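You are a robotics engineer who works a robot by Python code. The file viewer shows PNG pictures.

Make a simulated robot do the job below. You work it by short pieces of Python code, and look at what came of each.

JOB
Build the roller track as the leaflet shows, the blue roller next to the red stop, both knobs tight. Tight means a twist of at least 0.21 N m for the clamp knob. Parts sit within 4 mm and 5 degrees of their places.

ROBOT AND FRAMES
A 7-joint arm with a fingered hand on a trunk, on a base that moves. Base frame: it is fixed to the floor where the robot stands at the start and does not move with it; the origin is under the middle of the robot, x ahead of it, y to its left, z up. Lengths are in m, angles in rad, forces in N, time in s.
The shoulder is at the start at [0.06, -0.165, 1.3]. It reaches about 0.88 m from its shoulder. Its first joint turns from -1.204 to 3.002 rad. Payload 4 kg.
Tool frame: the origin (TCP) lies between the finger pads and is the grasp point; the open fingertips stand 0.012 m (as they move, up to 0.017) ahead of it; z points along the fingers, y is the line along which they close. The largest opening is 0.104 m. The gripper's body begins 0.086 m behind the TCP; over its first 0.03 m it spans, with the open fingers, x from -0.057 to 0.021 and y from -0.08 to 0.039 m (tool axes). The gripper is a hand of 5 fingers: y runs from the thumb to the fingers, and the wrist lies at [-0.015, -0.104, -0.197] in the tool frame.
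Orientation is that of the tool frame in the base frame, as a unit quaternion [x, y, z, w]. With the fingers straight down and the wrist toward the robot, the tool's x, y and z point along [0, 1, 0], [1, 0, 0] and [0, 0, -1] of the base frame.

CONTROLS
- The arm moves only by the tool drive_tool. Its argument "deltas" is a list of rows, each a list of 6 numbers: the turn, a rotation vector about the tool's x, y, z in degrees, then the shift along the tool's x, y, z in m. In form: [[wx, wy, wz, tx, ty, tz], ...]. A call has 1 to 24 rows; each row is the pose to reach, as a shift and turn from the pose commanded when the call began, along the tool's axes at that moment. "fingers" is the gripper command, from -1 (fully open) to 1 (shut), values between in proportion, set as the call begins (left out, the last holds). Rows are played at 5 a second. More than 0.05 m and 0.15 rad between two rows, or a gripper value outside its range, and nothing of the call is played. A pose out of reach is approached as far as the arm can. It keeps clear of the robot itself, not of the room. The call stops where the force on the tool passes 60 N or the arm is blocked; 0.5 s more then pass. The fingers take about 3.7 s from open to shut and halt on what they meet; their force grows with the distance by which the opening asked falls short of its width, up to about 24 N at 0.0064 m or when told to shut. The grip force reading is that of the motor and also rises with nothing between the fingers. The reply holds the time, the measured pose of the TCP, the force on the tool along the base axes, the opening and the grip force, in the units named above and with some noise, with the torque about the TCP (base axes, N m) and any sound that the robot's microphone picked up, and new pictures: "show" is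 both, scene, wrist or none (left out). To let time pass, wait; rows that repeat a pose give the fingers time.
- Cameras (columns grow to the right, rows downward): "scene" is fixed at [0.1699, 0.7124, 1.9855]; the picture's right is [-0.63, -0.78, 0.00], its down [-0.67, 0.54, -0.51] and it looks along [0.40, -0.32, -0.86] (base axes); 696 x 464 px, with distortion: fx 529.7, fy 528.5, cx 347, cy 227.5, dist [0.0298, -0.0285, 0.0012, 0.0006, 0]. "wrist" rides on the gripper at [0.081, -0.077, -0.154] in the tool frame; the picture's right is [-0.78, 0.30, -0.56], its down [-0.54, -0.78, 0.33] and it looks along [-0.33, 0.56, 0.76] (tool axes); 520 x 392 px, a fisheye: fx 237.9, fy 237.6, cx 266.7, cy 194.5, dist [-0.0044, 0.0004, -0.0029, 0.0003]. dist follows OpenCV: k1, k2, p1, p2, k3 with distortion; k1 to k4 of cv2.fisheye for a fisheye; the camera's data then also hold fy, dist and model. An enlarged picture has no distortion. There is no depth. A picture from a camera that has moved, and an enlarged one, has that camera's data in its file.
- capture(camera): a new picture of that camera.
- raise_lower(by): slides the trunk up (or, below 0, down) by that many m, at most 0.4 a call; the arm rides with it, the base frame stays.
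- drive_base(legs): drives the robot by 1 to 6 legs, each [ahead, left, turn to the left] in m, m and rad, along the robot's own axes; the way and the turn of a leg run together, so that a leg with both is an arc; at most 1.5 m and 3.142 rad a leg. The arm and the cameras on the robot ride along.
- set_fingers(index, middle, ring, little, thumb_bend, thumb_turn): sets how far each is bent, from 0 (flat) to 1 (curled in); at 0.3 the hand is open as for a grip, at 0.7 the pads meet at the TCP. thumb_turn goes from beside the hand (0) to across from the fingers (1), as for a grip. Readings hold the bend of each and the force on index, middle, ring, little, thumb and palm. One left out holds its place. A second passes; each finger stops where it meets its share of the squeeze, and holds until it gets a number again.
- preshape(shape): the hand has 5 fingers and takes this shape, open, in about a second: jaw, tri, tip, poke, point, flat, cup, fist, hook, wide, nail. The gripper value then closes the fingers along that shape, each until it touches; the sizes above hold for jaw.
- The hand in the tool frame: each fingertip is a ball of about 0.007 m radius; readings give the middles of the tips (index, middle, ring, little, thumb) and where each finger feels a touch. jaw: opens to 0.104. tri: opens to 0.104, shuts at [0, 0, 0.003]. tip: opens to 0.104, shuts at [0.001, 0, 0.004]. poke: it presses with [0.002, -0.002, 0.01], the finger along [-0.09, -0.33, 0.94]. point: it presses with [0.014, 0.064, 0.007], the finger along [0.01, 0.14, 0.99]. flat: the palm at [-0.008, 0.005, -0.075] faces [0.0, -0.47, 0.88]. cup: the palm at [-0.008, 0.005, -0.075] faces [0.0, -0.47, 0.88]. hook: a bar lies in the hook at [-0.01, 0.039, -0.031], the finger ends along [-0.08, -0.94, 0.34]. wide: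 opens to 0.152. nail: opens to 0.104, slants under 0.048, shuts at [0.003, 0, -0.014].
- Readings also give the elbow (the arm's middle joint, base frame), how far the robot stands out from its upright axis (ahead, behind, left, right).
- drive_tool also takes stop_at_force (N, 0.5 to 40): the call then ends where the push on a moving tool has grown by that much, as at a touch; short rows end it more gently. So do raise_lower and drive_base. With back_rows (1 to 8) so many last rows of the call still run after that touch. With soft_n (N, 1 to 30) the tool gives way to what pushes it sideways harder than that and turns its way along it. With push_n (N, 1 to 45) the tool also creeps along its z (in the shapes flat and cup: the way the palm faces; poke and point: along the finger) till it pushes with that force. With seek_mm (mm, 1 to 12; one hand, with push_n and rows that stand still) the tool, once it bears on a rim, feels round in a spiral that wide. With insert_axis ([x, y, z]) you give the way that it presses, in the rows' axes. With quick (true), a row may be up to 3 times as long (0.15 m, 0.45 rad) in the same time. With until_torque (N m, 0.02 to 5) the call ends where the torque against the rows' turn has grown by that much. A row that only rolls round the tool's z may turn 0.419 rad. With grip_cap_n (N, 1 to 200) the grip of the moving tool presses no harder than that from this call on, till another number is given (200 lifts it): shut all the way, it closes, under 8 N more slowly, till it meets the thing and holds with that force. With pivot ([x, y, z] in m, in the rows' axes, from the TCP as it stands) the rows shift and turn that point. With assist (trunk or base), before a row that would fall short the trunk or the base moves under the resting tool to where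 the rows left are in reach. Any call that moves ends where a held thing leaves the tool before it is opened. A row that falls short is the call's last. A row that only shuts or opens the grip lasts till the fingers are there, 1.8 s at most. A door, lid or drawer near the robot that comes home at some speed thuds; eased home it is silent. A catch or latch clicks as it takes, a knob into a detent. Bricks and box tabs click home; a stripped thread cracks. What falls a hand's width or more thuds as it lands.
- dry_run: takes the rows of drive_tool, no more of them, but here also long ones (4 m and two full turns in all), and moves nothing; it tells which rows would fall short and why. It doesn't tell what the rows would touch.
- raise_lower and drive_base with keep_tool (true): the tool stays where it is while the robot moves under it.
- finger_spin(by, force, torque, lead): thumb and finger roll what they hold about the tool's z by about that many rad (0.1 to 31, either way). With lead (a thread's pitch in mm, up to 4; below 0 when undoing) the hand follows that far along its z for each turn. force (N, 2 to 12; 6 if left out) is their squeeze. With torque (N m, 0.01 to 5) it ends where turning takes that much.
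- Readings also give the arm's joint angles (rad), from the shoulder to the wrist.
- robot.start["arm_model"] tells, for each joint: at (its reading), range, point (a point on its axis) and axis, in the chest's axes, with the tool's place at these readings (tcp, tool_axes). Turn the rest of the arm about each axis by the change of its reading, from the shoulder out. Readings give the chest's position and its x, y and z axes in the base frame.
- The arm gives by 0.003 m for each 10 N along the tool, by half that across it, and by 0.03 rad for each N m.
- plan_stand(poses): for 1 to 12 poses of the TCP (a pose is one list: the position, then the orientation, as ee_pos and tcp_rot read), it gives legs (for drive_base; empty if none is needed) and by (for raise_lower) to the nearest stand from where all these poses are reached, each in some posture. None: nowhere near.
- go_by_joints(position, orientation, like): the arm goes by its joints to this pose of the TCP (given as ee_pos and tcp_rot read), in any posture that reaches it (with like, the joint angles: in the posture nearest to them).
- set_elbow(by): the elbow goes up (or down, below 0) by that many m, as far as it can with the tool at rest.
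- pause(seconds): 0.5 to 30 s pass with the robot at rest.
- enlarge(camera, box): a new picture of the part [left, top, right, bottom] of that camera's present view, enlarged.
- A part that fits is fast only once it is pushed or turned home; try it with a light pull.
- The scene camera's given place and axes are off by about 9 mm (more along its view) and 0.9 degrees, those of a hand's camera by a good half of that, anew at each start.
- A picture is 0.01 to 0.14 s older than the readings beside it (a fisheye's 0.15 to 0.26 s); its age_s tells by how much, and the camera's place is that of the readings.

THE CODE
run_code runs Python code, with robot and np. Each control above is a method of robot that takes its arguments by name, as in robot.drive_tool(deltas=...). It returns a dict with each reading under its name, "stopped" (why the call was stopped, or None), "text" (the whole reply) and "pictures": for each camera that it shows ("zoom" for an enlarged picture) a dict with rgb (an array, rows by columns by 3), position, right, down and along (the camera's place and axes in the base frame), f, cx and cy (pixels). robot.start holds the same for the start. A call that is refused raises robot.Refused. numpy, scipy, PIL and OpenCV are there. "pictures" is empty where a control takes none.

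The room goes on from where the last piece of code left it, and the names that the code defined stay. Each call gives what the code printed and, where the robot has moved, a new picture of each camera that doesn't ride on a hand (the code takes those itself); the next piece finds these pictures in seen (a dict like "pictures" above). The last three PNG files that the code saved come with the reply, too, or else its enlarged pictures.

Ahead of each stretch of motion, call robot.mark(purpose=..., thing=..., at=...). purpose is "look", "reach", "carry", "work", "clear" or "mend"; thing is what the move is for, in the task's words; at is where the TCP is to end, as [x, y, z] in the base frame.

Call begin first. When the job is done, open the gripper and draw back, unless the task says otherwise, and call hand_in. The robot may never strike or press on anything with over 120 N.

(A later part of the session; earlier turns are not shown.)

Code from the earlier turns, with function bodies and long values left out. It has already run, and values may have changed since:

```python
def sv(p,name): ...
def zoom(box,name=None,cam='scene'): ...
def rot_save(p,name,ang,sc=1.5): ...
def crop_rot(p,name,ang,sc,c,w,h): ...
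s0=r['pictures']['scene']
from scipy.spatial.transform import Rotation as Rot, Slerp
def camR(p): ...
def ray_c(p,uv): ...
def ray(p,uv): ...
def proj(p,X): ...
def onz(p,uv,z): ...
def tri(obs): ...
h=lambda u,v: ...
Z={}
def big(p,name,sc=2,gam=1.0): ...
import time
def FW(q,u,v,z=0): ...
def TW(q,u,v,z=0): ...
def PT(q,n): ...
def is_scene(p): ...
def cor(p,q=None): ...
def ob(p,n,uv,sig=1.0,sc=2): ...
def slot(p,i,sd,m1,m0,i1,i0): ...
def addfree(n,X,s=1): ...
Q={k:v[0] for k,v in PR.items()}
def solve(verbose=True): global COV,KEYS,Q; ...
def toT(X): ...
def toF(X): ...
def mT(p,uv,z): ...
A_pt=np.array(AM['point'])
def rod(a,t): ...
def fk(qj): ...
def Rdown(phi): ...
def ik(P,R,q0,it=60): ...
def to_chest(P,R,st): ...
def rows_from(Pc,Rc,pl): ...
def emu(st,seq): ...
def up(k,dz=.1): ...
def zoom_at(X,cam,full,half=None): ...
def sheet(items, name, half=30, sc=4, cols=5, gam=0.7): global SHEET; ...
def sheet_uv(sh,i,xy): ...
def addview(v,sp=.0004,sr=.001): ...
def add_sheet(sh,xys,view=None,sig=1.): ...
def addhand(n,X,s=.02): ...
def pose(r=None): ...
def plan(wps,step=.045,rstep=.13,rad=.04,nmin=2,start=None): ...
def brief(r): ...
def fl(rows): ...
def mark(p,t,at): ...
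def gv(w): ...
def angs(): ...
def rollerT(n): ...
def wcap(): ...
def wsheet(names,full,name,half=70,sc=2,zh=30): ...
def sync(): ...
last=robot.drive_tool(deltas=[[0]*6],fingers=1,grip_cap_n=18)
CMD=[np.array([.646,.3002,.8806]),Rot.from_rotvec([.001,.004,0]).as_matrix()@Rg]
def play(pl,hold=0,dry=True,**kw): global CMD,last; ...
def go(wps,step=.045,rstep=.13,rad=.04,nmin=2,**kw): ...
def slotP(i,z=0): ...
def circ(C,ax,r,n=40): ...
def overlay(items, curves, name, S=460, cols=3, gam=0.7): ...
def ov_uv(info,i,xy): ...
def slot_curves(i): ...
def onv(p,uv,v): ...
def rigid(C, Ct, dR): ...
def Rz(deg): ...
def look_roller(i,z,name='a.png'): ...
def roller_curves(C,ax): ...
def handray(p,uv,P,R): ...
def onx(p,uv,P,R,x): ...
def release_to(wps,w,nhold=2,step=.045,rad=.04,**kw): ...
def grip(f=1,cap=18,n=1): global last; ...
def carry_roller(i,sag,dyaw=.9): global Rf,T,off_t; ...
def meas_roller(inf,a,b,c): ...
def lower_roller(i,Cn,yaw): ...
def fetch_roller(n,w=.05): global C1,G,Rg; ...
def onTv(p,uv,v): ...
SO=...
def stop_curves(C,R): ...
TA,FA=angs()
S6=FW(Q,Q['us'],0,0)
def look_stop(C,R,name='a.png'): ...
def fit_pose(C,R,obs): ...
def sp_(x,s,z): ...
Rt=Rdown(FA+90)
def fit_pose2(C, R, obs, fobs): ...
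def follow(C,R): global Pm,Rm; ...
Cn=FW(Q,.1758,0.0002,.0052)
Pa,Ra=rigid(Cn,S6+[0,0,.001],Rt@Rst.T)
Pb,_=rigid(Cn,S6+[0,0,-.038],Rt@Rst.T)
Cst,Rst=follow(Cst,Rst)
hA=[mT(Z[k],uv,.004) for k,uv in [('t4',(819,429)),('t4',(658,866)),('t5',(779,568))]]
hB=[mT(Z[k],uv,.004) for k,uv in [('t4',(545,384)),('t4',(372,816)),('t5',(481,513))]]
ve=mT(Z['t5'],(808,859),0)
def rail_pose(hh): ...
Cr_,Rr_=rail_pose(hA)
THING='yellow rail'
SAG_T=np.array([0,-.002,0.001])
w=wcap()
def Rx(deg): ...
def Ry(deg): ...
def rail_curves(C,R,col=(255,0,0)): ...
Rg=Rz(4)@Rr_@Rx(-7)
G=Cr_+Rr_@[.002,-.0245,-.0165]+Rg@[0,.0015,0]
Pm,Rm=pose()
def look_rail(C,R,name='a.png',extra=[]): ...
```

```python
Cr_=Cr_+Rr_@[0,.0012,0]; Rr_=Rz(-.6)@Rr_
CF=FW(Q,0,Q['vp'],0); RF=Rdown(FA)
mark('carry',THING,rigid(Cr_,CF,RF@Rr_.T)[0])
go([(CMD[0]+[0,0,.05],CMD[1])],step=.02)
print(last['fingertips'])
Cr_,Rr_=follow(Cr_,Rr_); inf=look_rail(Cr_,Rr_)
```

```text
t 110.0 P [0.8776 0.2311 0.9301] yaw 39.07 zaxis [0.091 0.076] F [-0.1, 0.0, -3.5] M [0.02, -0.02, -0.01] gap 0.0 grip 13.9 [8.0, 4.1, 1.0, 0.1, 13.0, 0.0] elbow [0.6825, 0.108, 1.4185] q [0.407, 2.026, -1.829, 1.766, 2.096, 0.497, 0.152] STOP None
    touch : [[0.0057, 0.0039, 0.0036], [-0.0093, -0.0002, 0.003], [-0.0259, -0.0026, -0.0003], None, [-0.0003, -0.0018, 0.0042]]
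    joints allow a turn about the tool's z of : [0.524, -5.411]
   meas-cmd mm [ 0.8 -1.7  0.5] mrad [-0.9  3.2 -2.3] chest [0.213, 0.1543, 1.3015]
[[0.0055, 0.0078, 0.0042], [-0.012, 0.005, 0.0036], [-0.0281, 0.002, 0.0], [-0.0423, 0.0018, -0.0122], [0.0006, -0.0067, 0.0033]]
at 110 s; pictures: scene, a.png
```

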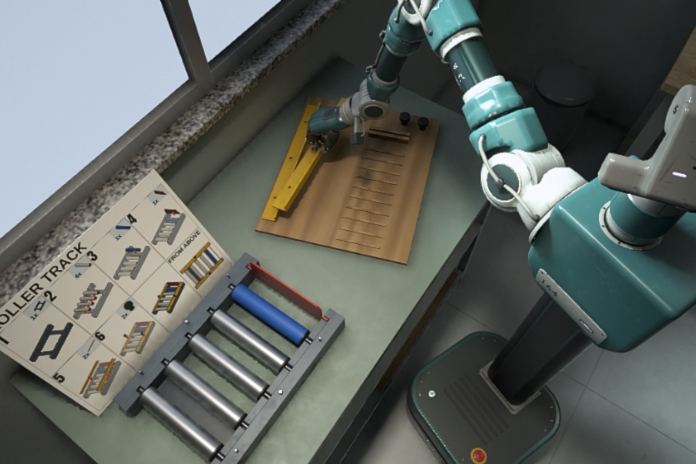

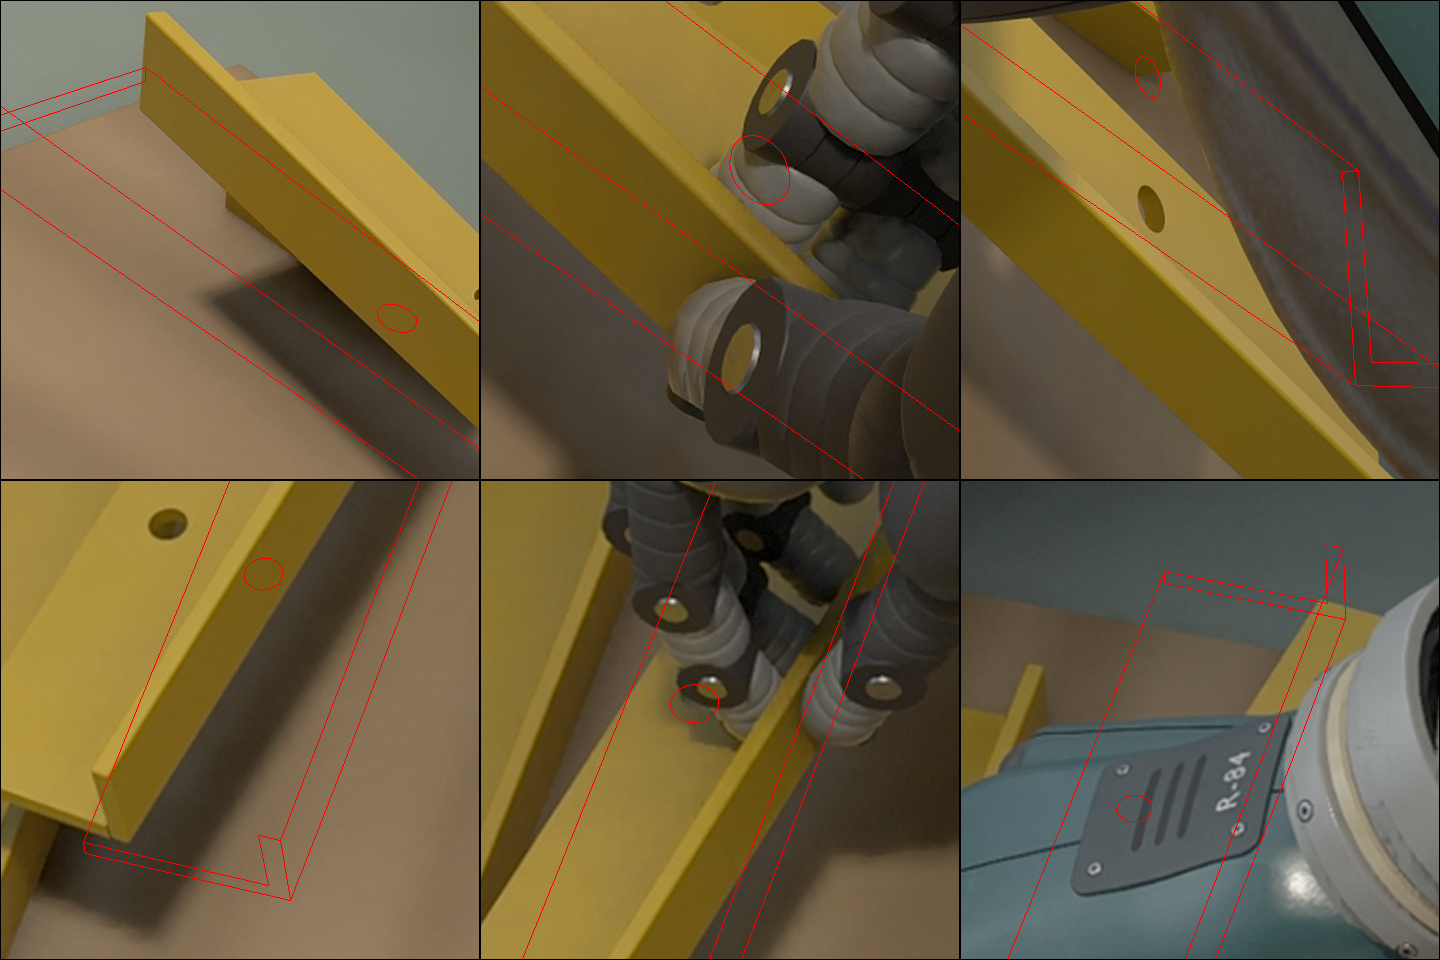

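```python
rp=lambda x,y,z:(x,y,-z)
o=[(ov_uv(inf,i,a),rp(*m)) for i,a,m in [(0,(146,14),(.195,-.0265,.0205)),(0,(139,110),(.195,-.0265,0)),(0,(316,72),(.195,.013,.0035)),(2,(1151,209),(-.13,0,.0035)),(3,(168,524),(.13,0,.0035)),(3,(109,776),(.195,-.0265,.0205)),(3,(128,843),(.195,-.0265,0)),(5,(1319,600),(-.195,.013,.0035))]]
Cr2,Rr2=fit_pose2(Cr_,Rr_,o,[]); print(Cr2-Cr_,np.degrees(Rot.from_matrix(Rr_.T@Rr2).as_rotvec()),'in hand',Rm.T@(Cr2-Pm),np.degrees(Rot.from_matrix(Rm.T@Rr2).as_rotvec()))
Cr_,Rr_=Cr2,Rr2
its=[]
for k in range(4):
    time.sleep(.25); X=Cr_+Rr_@[.16,-.005,0]; its.append((zoom_at(X,'scene',s0),X,110))
overlay(its,rail_curves(Cr_,Rr_),'a.png',345,4);
```

```text
res [-0.1  0.6 -0.  -1.1  0.2  0.2 -0.4  0.1  0.1 -0.4 -0.5  1.   0.5 -0.7 -0.1 -0.2 -0.3  0.8 -0.6  0.6  0.5 -0. ] sd [0.5 0.4 0.8 6.3 9.  1.1]
[ 0.0032 -0.0047 -0.0027] [4.4774 0.7234 9.4574] in hand [-0.0081  0.0198  0.022 ] [11.2323  0.0051 14.2279]
at 110 s; pictures: a.png
```

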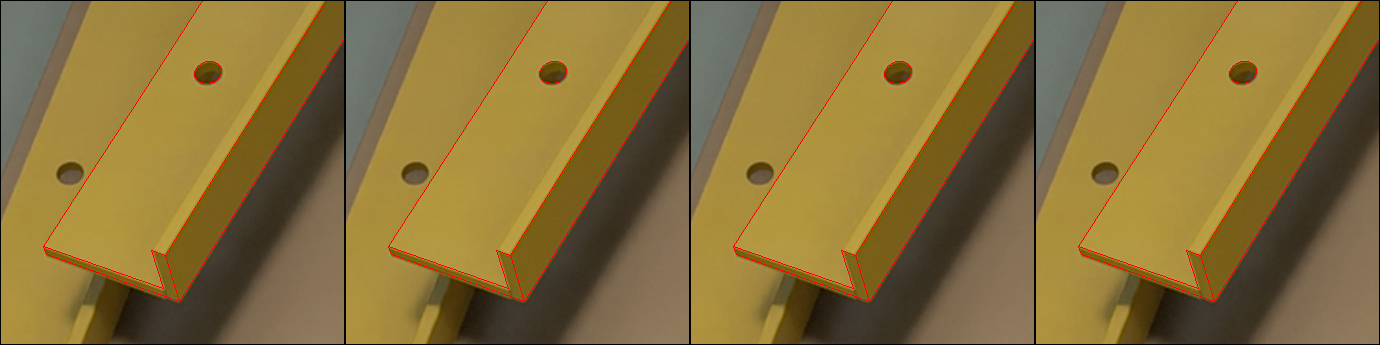

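```python
dR=RF@Rr_.T
Pb,Rb=rigid(Cr_,CF+[0,0,.052],dR)
half=Rot.from_rotvec(Rot.from_matrix(dR).as_rotvec()*.25).as_matrix()
go([(CMD[0]+(Pb-CMD[0])*[.2,.2,0]+[0,0,.075],half@CMD[1]),(Pb+[0,0,.022],Rb),(Pb,Rb)],step=.035,rad=.06,hold=1)
print(last['fingertips'])
Cr_,Rr_=follow(Cr_,Rr_); print(toF(Cr_),np.degrees(Rot.from_matrix(RF.T@Rr_).as_rotvec()))
def pin_curves(sd): return [(circ(PT(Q,n),np.array([0,1e-3,1.]),r),(0,255,0)) for n,r in [(('pin',1,sd),.0018),(('pin',-1,sd),.0018),(('stud',sd),.003)]]
inf=look_rail(Cr_,Rr_,extra=pin_curves(1))
```

```text
would fall short: row 9, 10, 11, 12, 13, 14, 15, 16, 17, 18, 19, 20 (row 9: joint 2, 5 at its end (1 is at the shoulder); short by 0.013 m and 0.017 rad; another posture of the arm reaches the last pose; with assist the robot looks for a place from which the rows are in reach)
fingertips at the last pose, as now bent (base frame): [[0.688, 0.734, 0.976], [0.693, 0.719, 0.976], [0.698, 0.702, 0.98], [0.703, 0.688, 0.992], [0.676, 0.723, 0.974]]
Traceback (most recent call last):
  File "code49", line 5, in <module>
    go([(CMD[0]+(Pb-CMD[0])*[.2,.2,0]+[0,0,.075],half@CMD[1]),(Pb+[0,0,.022],Rb),(Pb,Rb)],step=.035,rad=.06,hold=1)
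    ~~^^^^^^^^^^^^^^^^^^^^^^^^^^^^^^^^^^^^^^^^^^^^^^^^^^^^^^^^^^^^^^^^^^^^^^^^^^^^^^^^^^^^^^^^^^^^^^^^^^^^^^^^^^^^^
  File "code22", line 20, in go
    def go(wps,step=.045,rstep=.13,rad=.04,nmin=2,**kw): return play(plan(wps,step,rstep,rad,nmin,start=CMD),**kw)
                                                                ~~~~^^^^^^^^^^^^^^^^^^^^^^^^^^^^^^^^^^^^^^^^^^^^^^
  File "code22", line 11, in play
    if not t.startswith('every row'): print(t); raise RuntimeError('reach')
                                                ^^^^^^^^^^^^^^^^^^^^^^^^^^^
RuntimeError: reach
at 110 s; pictures: scene
```

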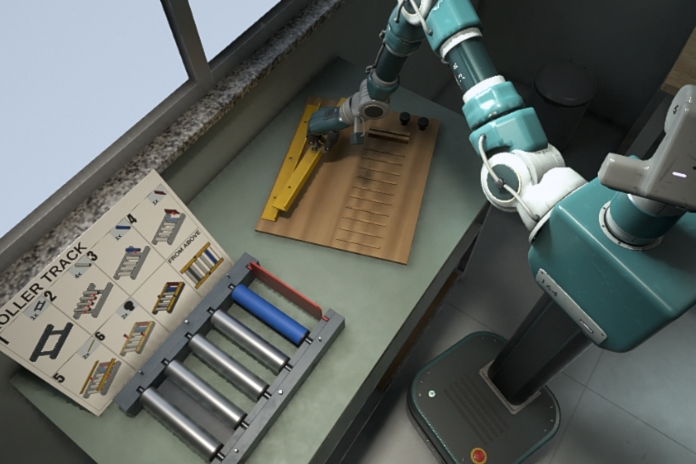

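```python
def dry(wps,**k):
    pl=plan(wps,start=CMD,**k); sub=pl if len(pl)<=24 else [pl[i] for i in np.linspace(0,len(pl)-1,24).astype(int)]
    return len(pl),robot.dry_run(deltas=fl(rows_from(*CMD,sub)))['text'].split('\n')[0]
CN=FW(Q,0,-Q['vp'],0); RN=Rdown(FA+180)
def rail_wp(C,yaw): return rigid(Cr_,C,Rdown(yaw)@Rr_.T)
y0=np.degrees(np.arctan2(Rr_[1,1],Rr_[0,1])); f0=toF(Cr_); print(y0,f0)
def near_path(zs=.075,ze=.052):
    W=[]
    for s,sy in [(.12,.1),(.5,.5),(.9,.92)]:
        W.append(rail_wp(FW(Q,f0[0]*(1-s),f0[1]*(1-s)-Q['vp']*s,zs),y0+(FA+180-y0)*sy))
    return W+[rail_wp(CN+[0,0,ze],FA+180)]
W=near_path(); print(dry(W+[rail_wp(CN,FA+180)],step=.035,rstep=.12))
st=(last['chest position'][0],last['chest position'][1],1.465,last['chest position'][2])
for P,R in W+[rail_wp(CN,FA+180),rail_wp(CF,FA)]:
    Pc,Rc=to_chest(P,R,st); print(np.linalg.norm(Pc+Rc@[-.015,-.104,-.197]-A_pt[1]))
for ym in (45,60,75):
  for s in (.3,.5):
    W=[rail_wp(FW(Q,f0[0]*(1-s),.12,.075),ym),rail_wp(CF+[0,0,.07],FA),rail_wp(CF,FA)]
    print(ym,s,dry(W,step=.035,rstep=.12))
```

```text
24.909394864828197 [0.5238 0.1878 0.0016]
(29, 'every row is in reach')
0.40176610560846227
0.4340526593667437
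0.5682510431034283
0.6163036891803937
0.6310518833414123
0.5315297385696439
45 0.3 (20, 'would fall short: row 11, 12, 13, 14, 15, 16, 17, 18, 19, 20 (row 11: joint 2, 5 at its end (1 is at the shoulder); short by 0.021 m and 0.035 rad; another posture of the arm reaches the last pose; with assist the robot looks for a place from which the rows are in reach)')
45 0.5 (20, 'would fall short: row 12, 13, 14, 15, 16, 17, 18, 19, 20 (row 12: joint 2, 5 at its end (1 is at the shoulder); short by 0.029 m and 0.052 rad; another posture of the arm reaches the last pose; with assist the robot looks for a place from which the rows are in reach)')
60 0.3 (20, 'would fall short: row 12, 13, 14, 15, 16, 17, 18, 19, 20 (row 12: joint 2, 5 at its end (1 is at the shoulder); short by 0.017 m and 0.035 rad; another posture of the arm reaches the last pose; with assist the robot looks for a place from which the rows are in reach)')
60 0.5 (20, 'would fall short: row 13, 14, 15, 16, 17, 18, 19, 20 (row 13: joint 2, 5 at its end (1 is at the shoulder); short by 0.029 m and 0.087 rad; another posture of the arm reaches the last pose; with assist the robot looks for a place from which the rows are in reach)')
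75 0.3 (23, 'every row is in reach')
75 0.5 (21, 'every row is in reach')
at 110 s; pictures: scene
```

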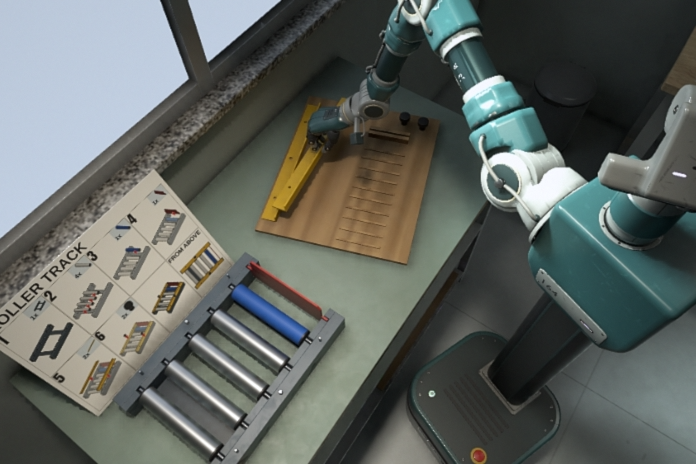

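```python
W=near_path(); print(dry(W,step=.045,rstep=.143,rad=.05))
mark('carry',THING,rail_wp(CN,FA+180)[0])
go(W,step=.045,rstep=.143,rad=.05)
print(last['fingertips'])
Cr_,Rr_=follow(Cr_,Rr_); print(toF(Cr_),np.degrees(Rot.from_matrix(RN.T@Rr_).as_rotvec()))
def pin_curves(sd): return [(circ(PT(Q,n),np.array([0,1e-3,1.]),r),(0,255,0)) for n,r in [(('pin',1,sd),.0018),(('pin',-1,sd),.0018),(('stud',sd),.003)]]
time.sleep(.5)
inf=look_rail(Cr_,Rr_,extra=pin_curves(-1)); w=wcap(); big(w,'b.png',2,.8)
```

```text
(24, 'every row is in reach')
t 117.4 P [0.4892 0.6705 0.9791] yaw -150.78 zaxis [-0.185 -0.067] F [0.7, -0.5, -2.0] M [0.04, -0.02, -0.02] gap 0.0 grip 14.4 [8.2, 4.1, 1.5, 0.0, 14.0, 0.1] elbow [0.6117, 0.4415, 1.2612] q [1.45, 0.716, -1.868, 0.929, 2.489, -1.599, -2.128] STOP None
    touch : [[0.006, 0.0047, 0.0034], [-0.0102, 0.0001, 0.0028], [-0.0272, -0.0035, 0.0], None, [-0.0016, -0.0021, 0.0029]]
    joints allow a turn about the tool's z of : [1.571, -1.047]
   meas-cmd mm [ 3.  -0.2  1. ] mrad [ 5.8  1.1 -3.5] chest [0.2097, 0.1596, 1.2994]
[[0.0056, 0.0077, 0.0039], [-0.012, 0.005, 0.0036], [-0.0281, 0.0036, 0.0017], [-0.0423, 0.0018, -0.0122], [0.0001, -0.0063, 0.0029]]
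[-0.0011 -0.1242  0.0527] [-0.1629 -0.3783  0.0721]
at 117 s; pictures: scene, a.png, b.png
```

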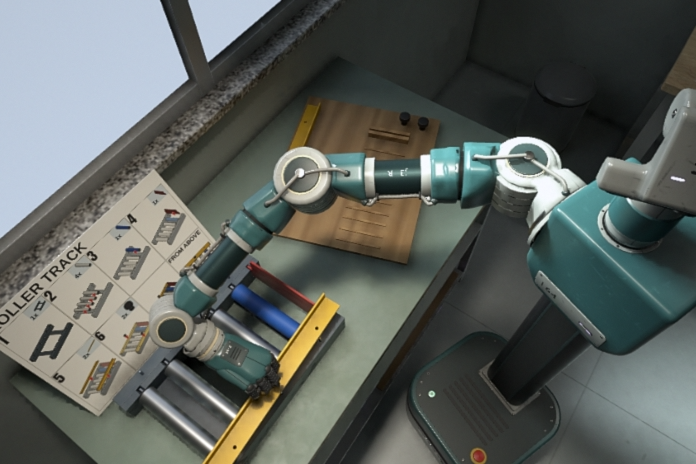

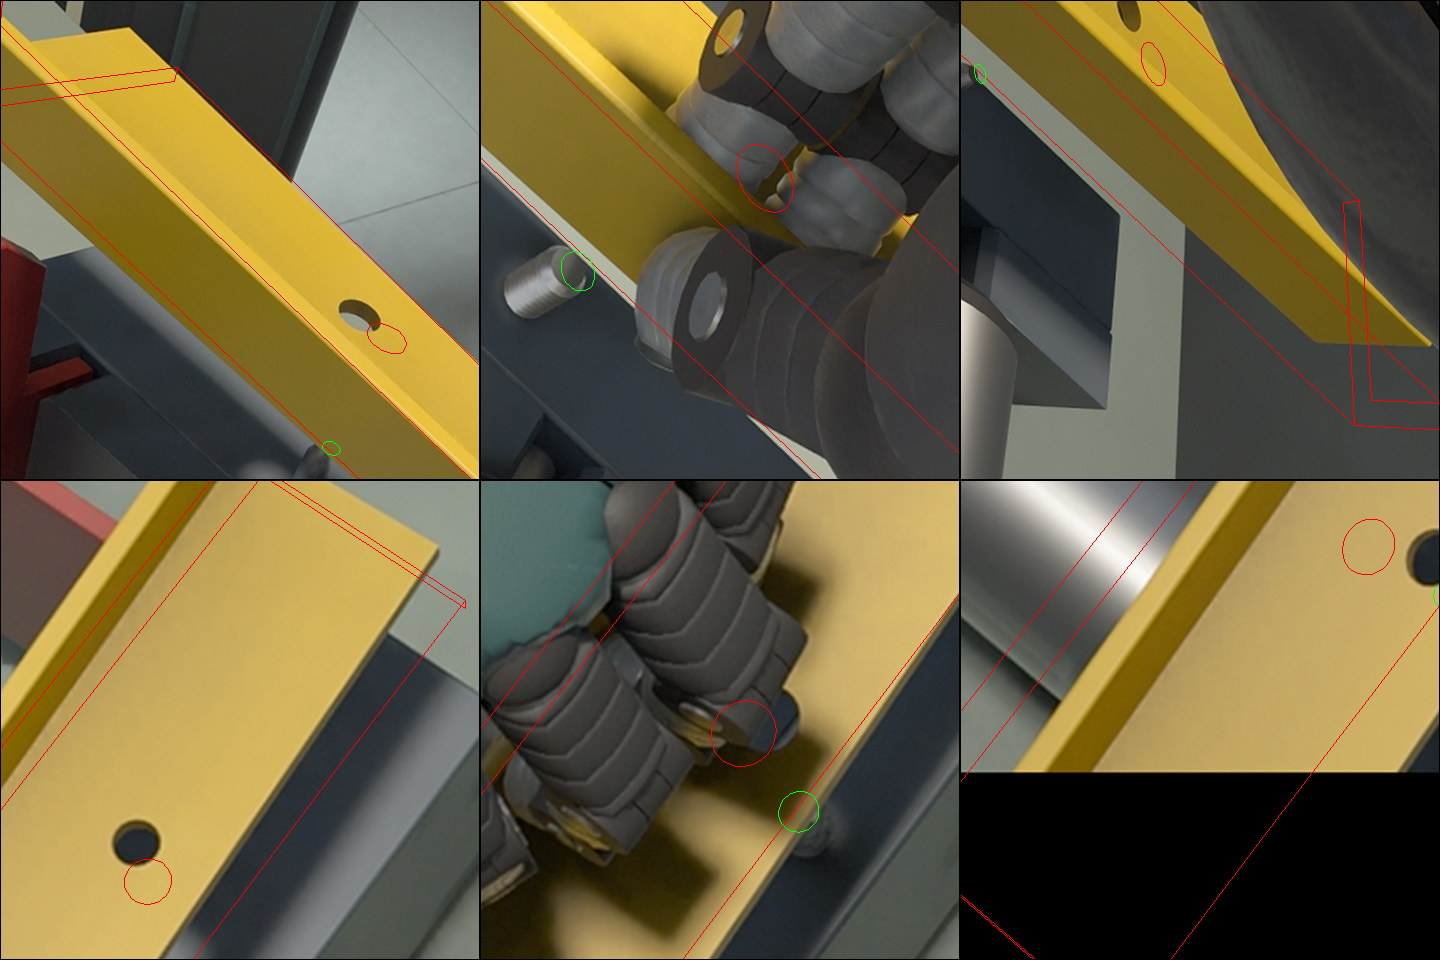

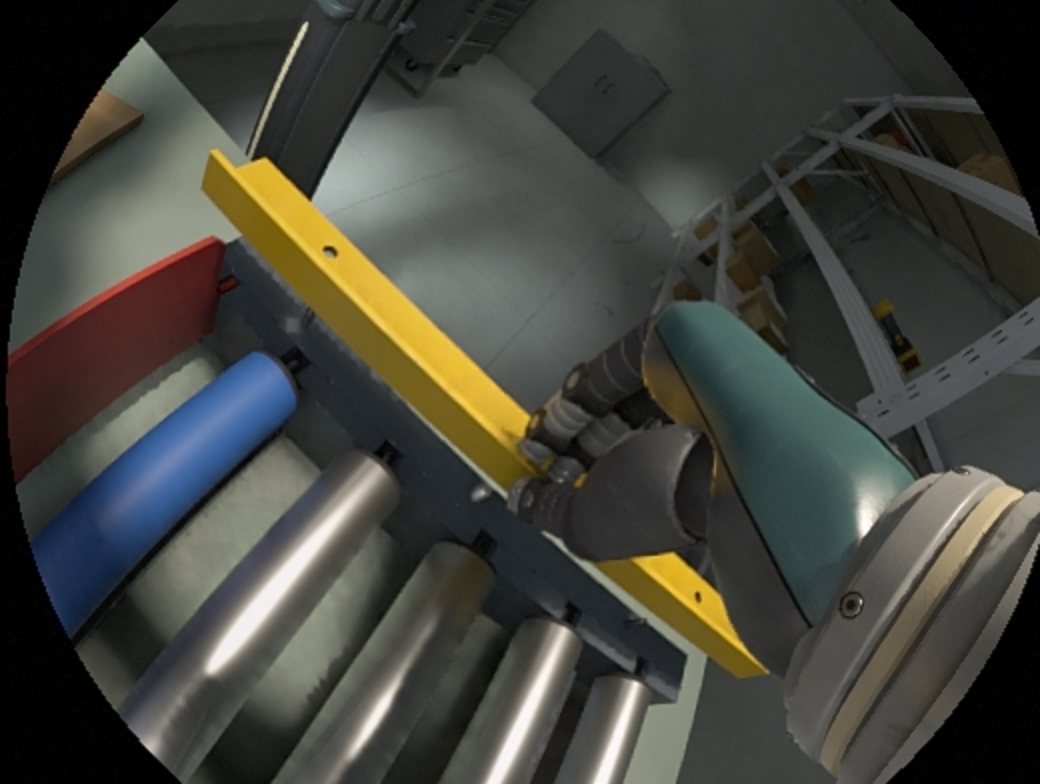

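```python
o=[(ov_uv(inf,i,a),rp(*m)) for i,a,m in [(0,(129,28),(.195,.013,.0035)),(0,(359,315),(.13,0,.0035)),(2,(1317,342),(-.195,-.0265,0)),(2,(1430,346),(-.195,-.0265,.0205)),(3,(136,843),(.13,0,.0035)),(3,(438,548),(.195,.013,.0035)),(5,(1432,557),(-.13,0,.0035))]]
Cr_,Rr_=fit_pose2(Cr_,Rr_,o,[])
def rail_report(C,R,Ct,Rt): print('centre',toF(C),'rot',np.degrees(Rot.from_matrix(Rt.T@R).as_rotvec()),'hole err mm',[((toF(C+R@[x,0,0])-toF(Ct+Rt@[x,0,0]))*1000).round(1) for x in (.13,-.13)],'in hand',Rm.T@(C-Pm),np.degrees(Rot.from_matrix(Rm.T@R).as_rotvec()))
rail_report(Cr_,Rr_,CN,RN)
def feat_sheet(C,R,wf,sf,ff,name='a.png'):
    w=wcap(); its=[]; X=lambda m: C+R@np.array(rp(*m))
    for m in wf: its.append((zoom_at(X(m),'wrist',w,30),X(m),90))
    for m in sf: its.append((zoom_at(X(m),'scene',s0),X(m),30))
    for n in ff: its.append((zoom_at(PT(Q,n),'wrist',w,30),PT(Q,n),70))
    cv=rail_curves(C,R)+[(circ(PT(Q,n),np.array([0,1e-3,1.]),.0004),(0,255,0)) for n in ff]
    return overlay(its,cv,name,280,5,.6),[rp(*m) for m in wf+sf]+ff,len(wf)+len(sf)
def feat_fit(C,R,fs,xy):
    inf,ms,n=fs
    return fit_pose2(C,R,[(ov_uv(inf,i,a),ms[i]) for i,a in xy.items() if i<n],[(ov_uv(inf,i,a),ms[i]) for i,a in xy.items() if i>=n])
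WF=[(.13,0,.0035),(-.13,0,.0035),(.195,-.0265,.0205),(.195,-.0265,0),(-.195,-.0265,0)]
SFn=[(.13,0,.0035),(-.13,0,.0035),(.195,-.0265,.0205)]
FFn=[('stud',-1),('pin',-1,-1),('cor',-1,-1,'a',0),('slot',5,1,-1,'a')]
fs=feat_sheet(Cr_,Rr_,WF,SFn,FFn)
```

```text
res [-0.3  0.5  0.   0.3  0.5  0.1 -0.5 -0.   0.2 -0.1  0.7 -0.9 -0.5  0.7  0.7  1.2 -1.4  0.8 -0.5 -0.1] sd [ 0.3  0.1  0.7  5.  24.2  1.1]
centre [ 0.0028 -0.1253  0.0514] rot [-0.5747  0.7054 -2.5684] hole err mm [array([ 2.6,  7.1, 53. ]), array([ 2.9, -4.6, 49.8])] in hand [-0.0046  0.0216  0.0236] [10.667   1.2886 11.7034]
at 117 s; pictures: a.png
```

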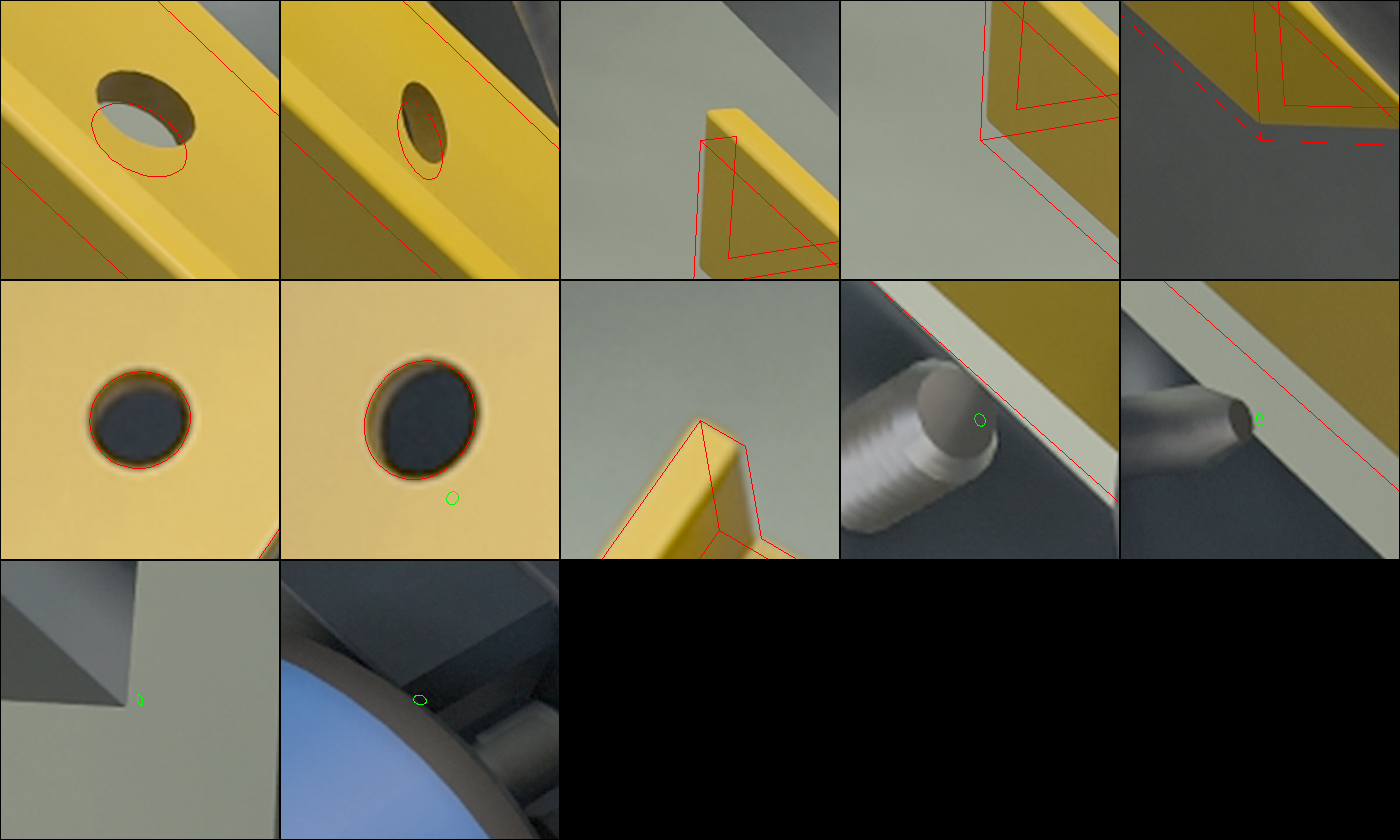

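```python
Cr_,Rr_=feat_fit(Cr_,Rr_,fs,{0:(146,109),1:(424,122),2:(707,111),3:(987,121),4:(1260,123),5:(140,420),6:(422,420),7:(701,421),8:(955,412),9:(1241,421),10:(127,706)})
rail_report(Cr_,Rr_,CN,RN)
dR=RN@Rr_.T; Pa,Ra=rigid(Cr_,CN+[0,0,.044],dR); Pb,_=rigid(Cr_,CN+[0,0,.022],dR)
go([(Pa,Ra),(Pb,Ra)],step=.008,rstep=.02,rad=.004)
time.sleep(.5)
Cr_,Rr_=follow(Cr_,Rr_); rail_report(Cr_,Rr_,CN,RN)
FFn=[('cor',-1,-1,'a',0),('slot',4,-1,-1,'b'),('slot',3,-1,-1,'b'),('slot',6,-1,-1,'a')]
fs=feat_sheet(Cr_,Rr_,WF,SFn,FFn)
```

```text
res [ 0.5  0.2  0.3  1.1 -1.1  1.8 -0.9 -1.1  0.6  2.2  1.8 -0.7  0.9  2.6  0.7 -1.7  1.  -0.1 -0.  -1.1 -1.  -1.6  0.1  1.7  0.1  0.   1.6  1.4] sd [0.1 0.1 0.3 3.5 9.8 0.9]
centre [ 0.0026 -0.1264  0.0536] rot [-1.1408  0.7883 -2.6187] hole err mm [array([ 2.4,  6.2, 55.3]), array([ 2.7, -5.7, 51.9])] in hand [-0.0051  0.0229  0.0216] [10.0936  1.3054 11.6611]
t 119.4 P [0.4868 0.6711 0.9476] yaw -153.30 zaxis [-0.175 -0.049] F [0.6, 0.3, -2.9] M [0.01, -0.03, 0.0] gap 0.0 grip 13.5 [8.2, 4.2, 2.0, 0.0, 14.2, 0.0] elbow [0.6098, 0.4387, 1.2463] q [1.393, 0.716, -1.85, 0.925, 2.471, -1.524, -2.128] STOP None
    touch : [[0.0057, 0.0046, 0.0037], [-0.0089, 0.0001, 0.0039], [-0.0272, -0.0031, -0.0004], None, [-0.0007, -0.0017, 0.0036]]
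    joints allow a turn about the tool's z of : [1.571, -1.047]
   meas-cmd mm [ 1.4 -0.5  0.6] mrad [-2.   4.5 -2.4] chest [0.2096, 0.1596, 1.2994]
centre [ 0.0001 -0.1283  0.0217] rot [-0.3162  0.3877 -0.0575] hole err mm [array([ 0.1, -1.6, 22.6]), array([ 0.1, -1.9, 20.8])] in hand [-0.0051  0.0229  0.0216] [10.0936  1.3054 11.6611]
at 119 s; pictures: scene, a.png
```

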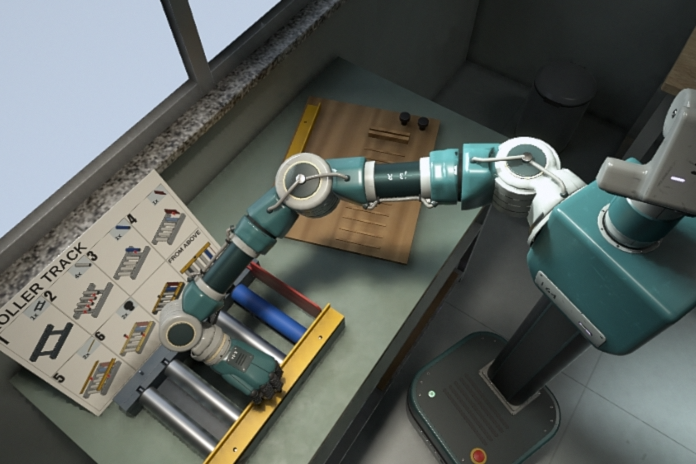

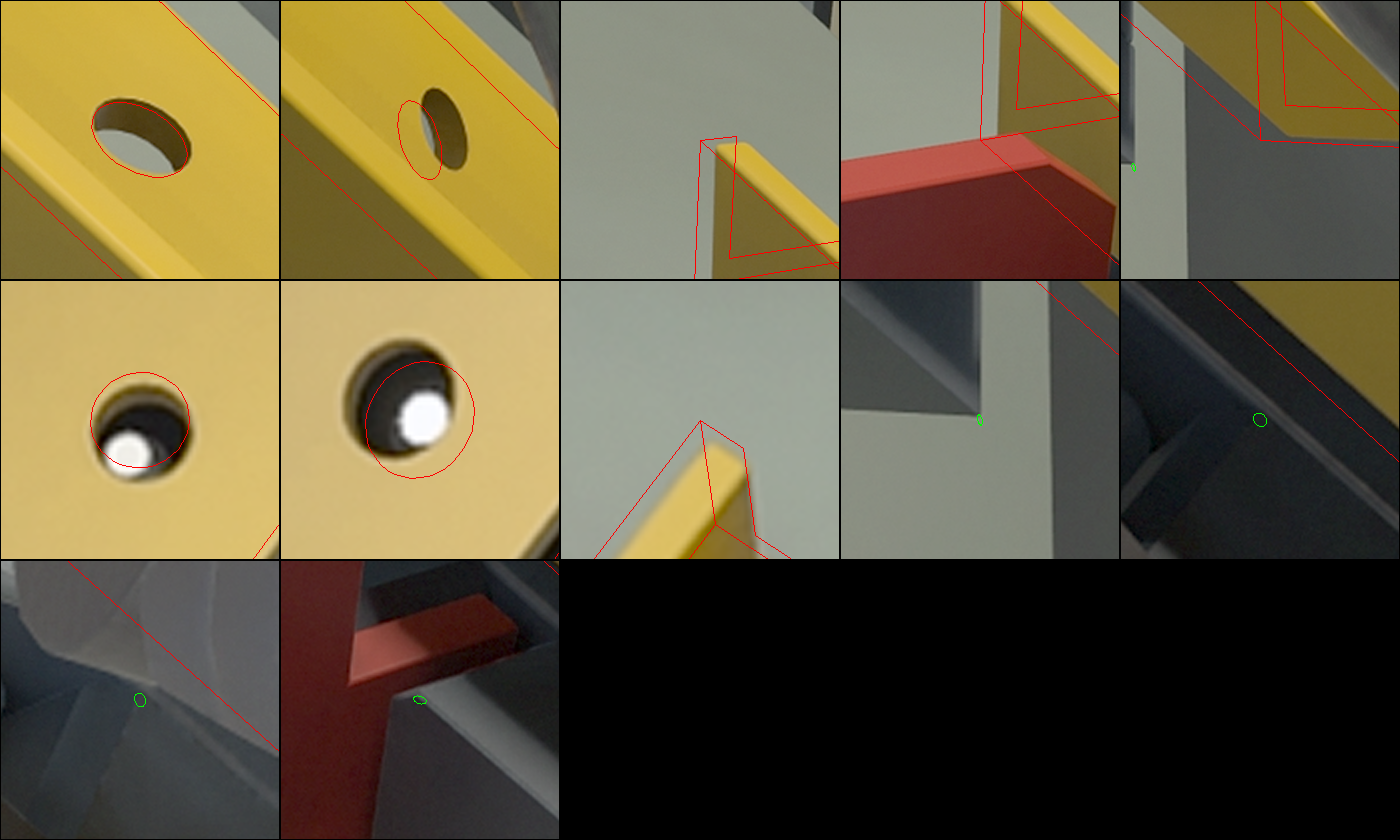

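```python
Cr_,Rr_=feat_fit(Cr_,Rr_,fs,{0:(143,136),1:(444,129),2:(716,145),4:(1289,136),5:(143,431),6:(399,398),7:(709,442),8:(980,417),11:(393,696)})
rail_report(Cr_,Rr_,CN,RN)
for i,a,e in [(5,(128,454),1),(6,(424,419),-1)]:
    print(toF(onz(*ov_uv(fs[0],i,a),PT(Q,('pin',e,-1))[2]))-toF(PT(Q,('pin',e,-1))))
```

```text
res [-0.8 -0.4  0.6  1.7 -4.1 -0.4  0.5  2.3  1.8  0.9 -0.   4.6  2.3 -1.6 -1.4 -2.3  4.2  0.   0.2  1.  -0.1 -1.1  1.3 -1.1] sd [ 0.1  0.1  0.3  3.1 10.7  0.9]
centre [-0.0005 -0.1286  0.0234] rot [-0.5566 -0.3843  0.3148] hole err mm [array([-0.5, -2.7, 22.5]), array([-0.4, -1.3, 24.2])] in hand [-0.0058  0.0234  0.02  ] [ 9.9367  0.4799 11.9628]
[ 0.0001  0.0001 -0.    ]
[-0.0001  0.     -0.    ]
at 119 s; pictures: none, as the robot has not moved
```

```python
dR=RN@Rr_.T; Pa,Ra=rigid(Cr_,CN+[0,0,.020],dR); Pb,_=rigid(Cr_,CN+[0,0,.0135],dR)
go([(Pa,Ra),(Pb,Ra)],step=.003,rstep=.01,rad=.002,stop_at_force=3)
time.sleep(.5)
Cr_,Rr_=follow(Cr_,Rr_); rail_report(Cr_,Rr_,CN,RN)
fs=feat_sheet(Cr_,Rr_,WF,SFn,FFn[:1]+FFn[3:])
```

```text
t 120.9 P [0.4885 0.6708 0.9384] yaw -153.06 zaxis [-0.161 -0.056] F [0.4, -0.3, -3.3] M [0.03, -0.03, 0.02] gap 0.0 grip 14.0 [8.2, 4.1, 2.0, 0.0, 14.3, 0.0] elbow [0.6061, 0.4433, 1.2423] q [1.375, 0.693, -1.85, 0.892, 2.459, -1.531, -2.142] STOP None
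    touch : [[0.0062, 0.0039, 0.0032], [-0.0094, 0.0006, 0.0022], [-0.0266, -0.0034, -0.0009], None, [-0.001, -0.0029, 0.0041]]
    joints allow a turn about the tool's z of : [1.571, -1.047]
   meas-cmd mm [ 1.2 -1.1  1. ] mrad [-4.2  1.  -1.5] chest [0.2096, 0.1597, 1.2994]
centre [ 0.0006 -0.1269  0.0138] rot [ 0.1607  0.1707 -0.0533] hole err mm [array([ 0.6, -0.1, 14.2]), array([ 0.6, -0.4, 13.4])] in hand [-0.0058  0.0234  0.02  ] [ 9.9367  0.4799 11.9628]
at 121 s; pictures: scene, a.png
```

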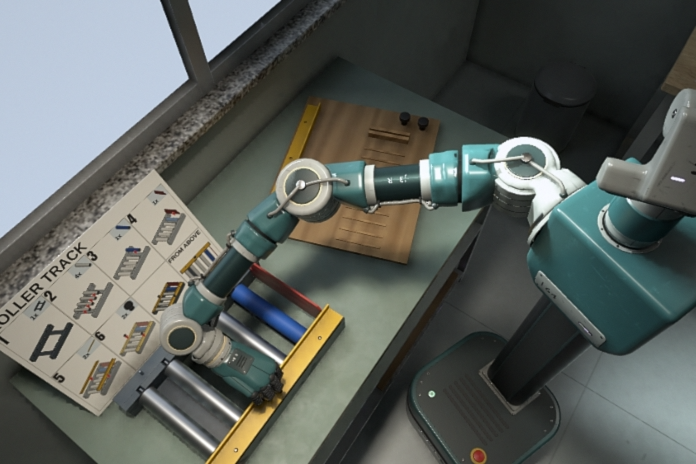

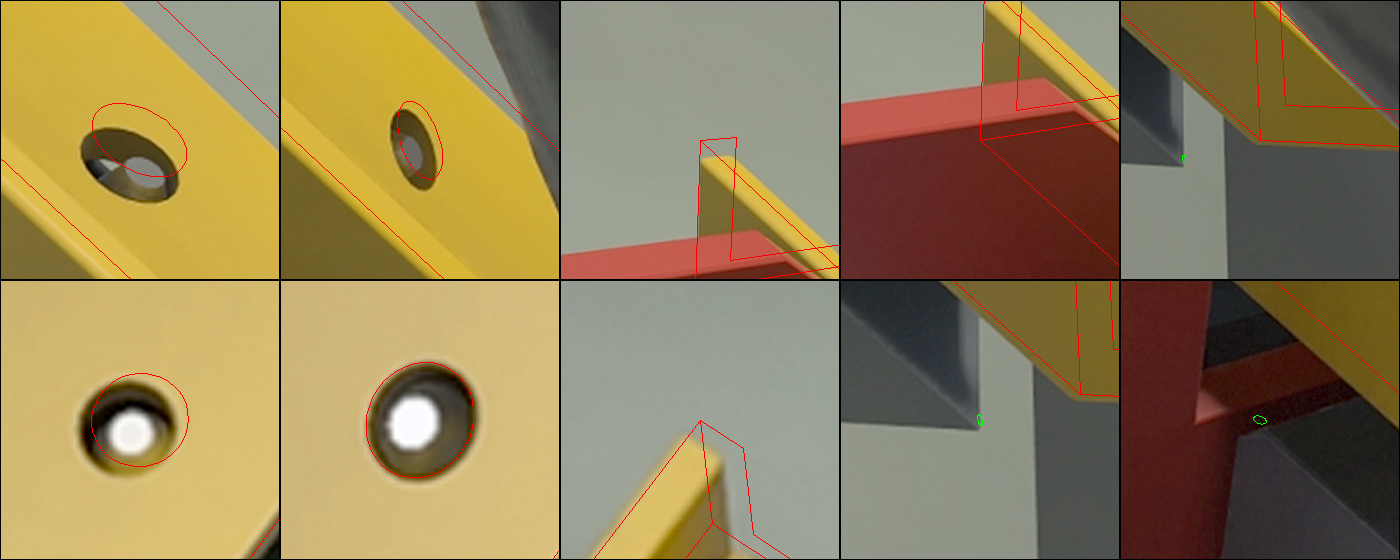

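```python
go([(CMD[0]+[0,0,-.0155],CMD[1])],step=.004,stop_at_force=6)
Cr_,Rr_=follow(Cr_,Rr_); rail_report(Cr_,Rr_,CN,RN)
inf=look_rail(CN,RN,extra=pin_curves(-1))
```

```text
t 122.3 P [0.4893 0.6712 0.9258] yaw -153.04 zaxis [-0.163 -0.052] F [0.0, -0.4, 3.7] M [0.0, -0.03, 0.0] gap 0.0 grip 14.0 [8.5, 4.2, 2.2, 0.1, 15.1, 0.1] elbow [0.6022, 0.4451, 1.2369] q [1.347, 0.675, -1.84, 0.853, 2.454, -1.531, -2.164] STOP None
    touch : [[0.0058, 0.0039, 0.003], [-0.0095, 0.0002, 0.0032], [-0.0273, -0.0029, -0.0008], None, [-0.0014, -0.0017, 0.0042]]
    joints allow a turn about the tool's z of : [1.571, -1.047]
   meas-cmd mm [ 2.  -0.7  3.9] mrad [-0.4  3.4 -1.9] chest [0.2103, 0.1589, 1.3002]
centre [ 0.0003 -0.126   0.0013] rot [ 0.086  -0.0734 -0.0318] hole err mm [array([0.3, 0.7, 1.1]), array([0.3, 0.5, 1.4])] in hand [-0.0058  0.0234  0.02  ] [ 9.9367  0.4799 11.9628]
at 122 s; pictures: scene, a.png
```

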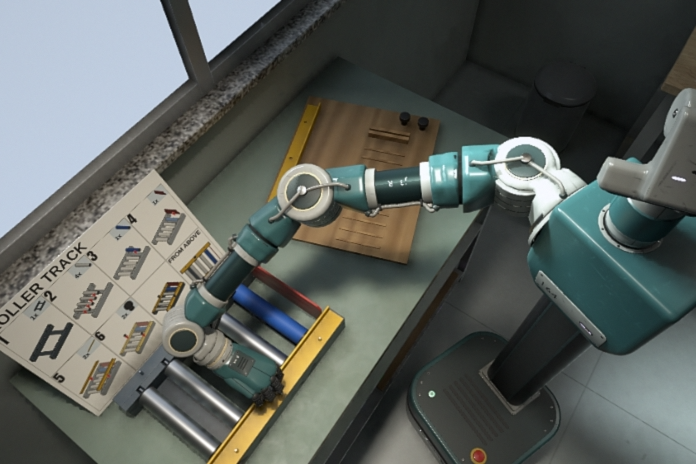

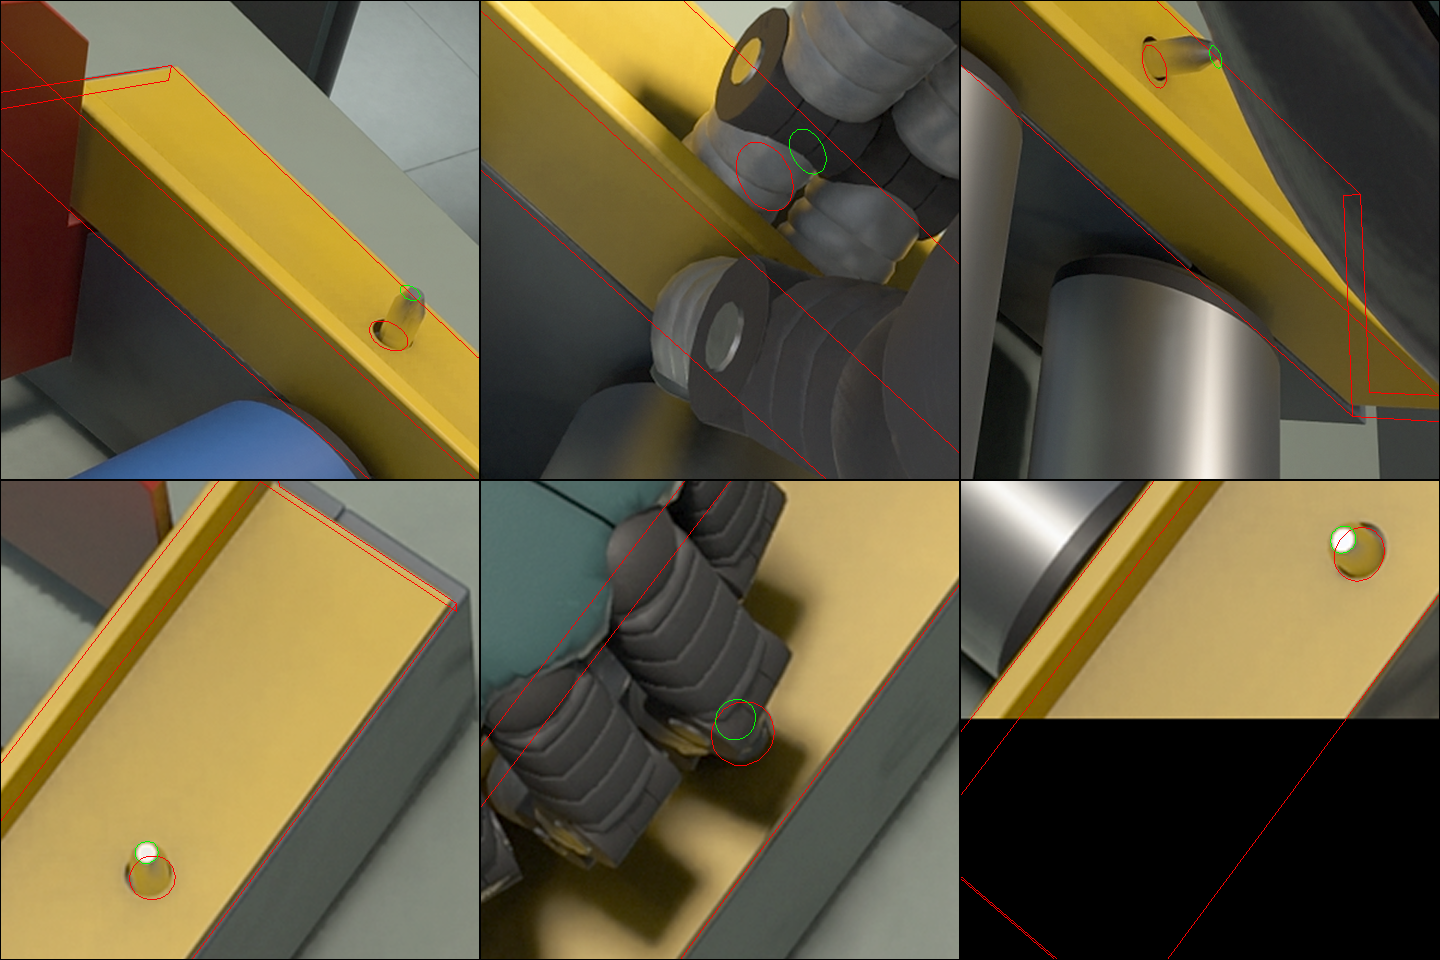

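```python
CrB,RrB=rail_pose(hB)
Rin=Rot.from_rotvec(np.radians([10,.3,11.5])).as_matrix()   # rail in the hand as it settled last time
Rg=RrB@Rin.T; G=CrB+RrB@[.001,-.0245,-.0165]-Rg@[0,.0005,0]
Pf=CF+RF@RrB.T@(G-CrB); Rpf=RF@Rin.T
def dry_seq(seq): return robot.dry_run(deltas=fl(rows_from(*CMD,seq)))['text'].split('\n')[0]
U=np.array([0,0,1.]); f1=toF(G); f0=toF(CMD[0]); print(f0,f1)
def hand_at(s,yaw,z=.10): return (FW(Q,*(f0[:2]*(1-s)+f1[:2]*s),z),Rdown(yaw)@Rx(-10))
back=[(G+.09*U+(Pf-G)*[.15,.15,0],Rg),((G+Pf)/2+.10*U,Rz(-10)@Rg),(Pf+.07*U,Rpf),(Pf,Rpf)]
for name,mid in [('even',[hand_at(.25,165),hand_at(.5,125),hand_at(.75,85)]),('early',[hand_at(.2,150),hand_at(.4,95),hand_at(.6,55)]),('earlier',[hand_at(.15,150),hand_at(.3,90),hand_at(.45,47)])]:
    print(name,dry_seq([(CMD[0]+.06*U,CMD[1])]+mid+[(G+.07*U,Rg),(G,Rg)]+back))
```

```text
[-0.0003 -0.1006  0.013 ] [ 0.5019  0.2216 -0.0296]
even would fall short: row 8, 9, 10 (row 8: joint 2, 5 at its end (1 is at the shoulder); short by 0.01 m and 0.017 rad; another posture of the arm reaches the last pose; with assist the robot looks for a place from which the rows are in reach)
early would fall short: row 9 (row 9: joint 6 at its end (1 is at the shoulder); short by 0.152 m and 3.578 rad; another posture of the arm reaches the last pose; with assist the robot looks for a place from which the rows are in reach)
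earlier would fall short: row 9 (row 9: the arm is stretched; short by 0.151 m and 3.578 rad; another posture of the arm reaches the last pose; with assist the robot looks for a place from which the rows are in reach)
at 122 s; pictures: scene
```

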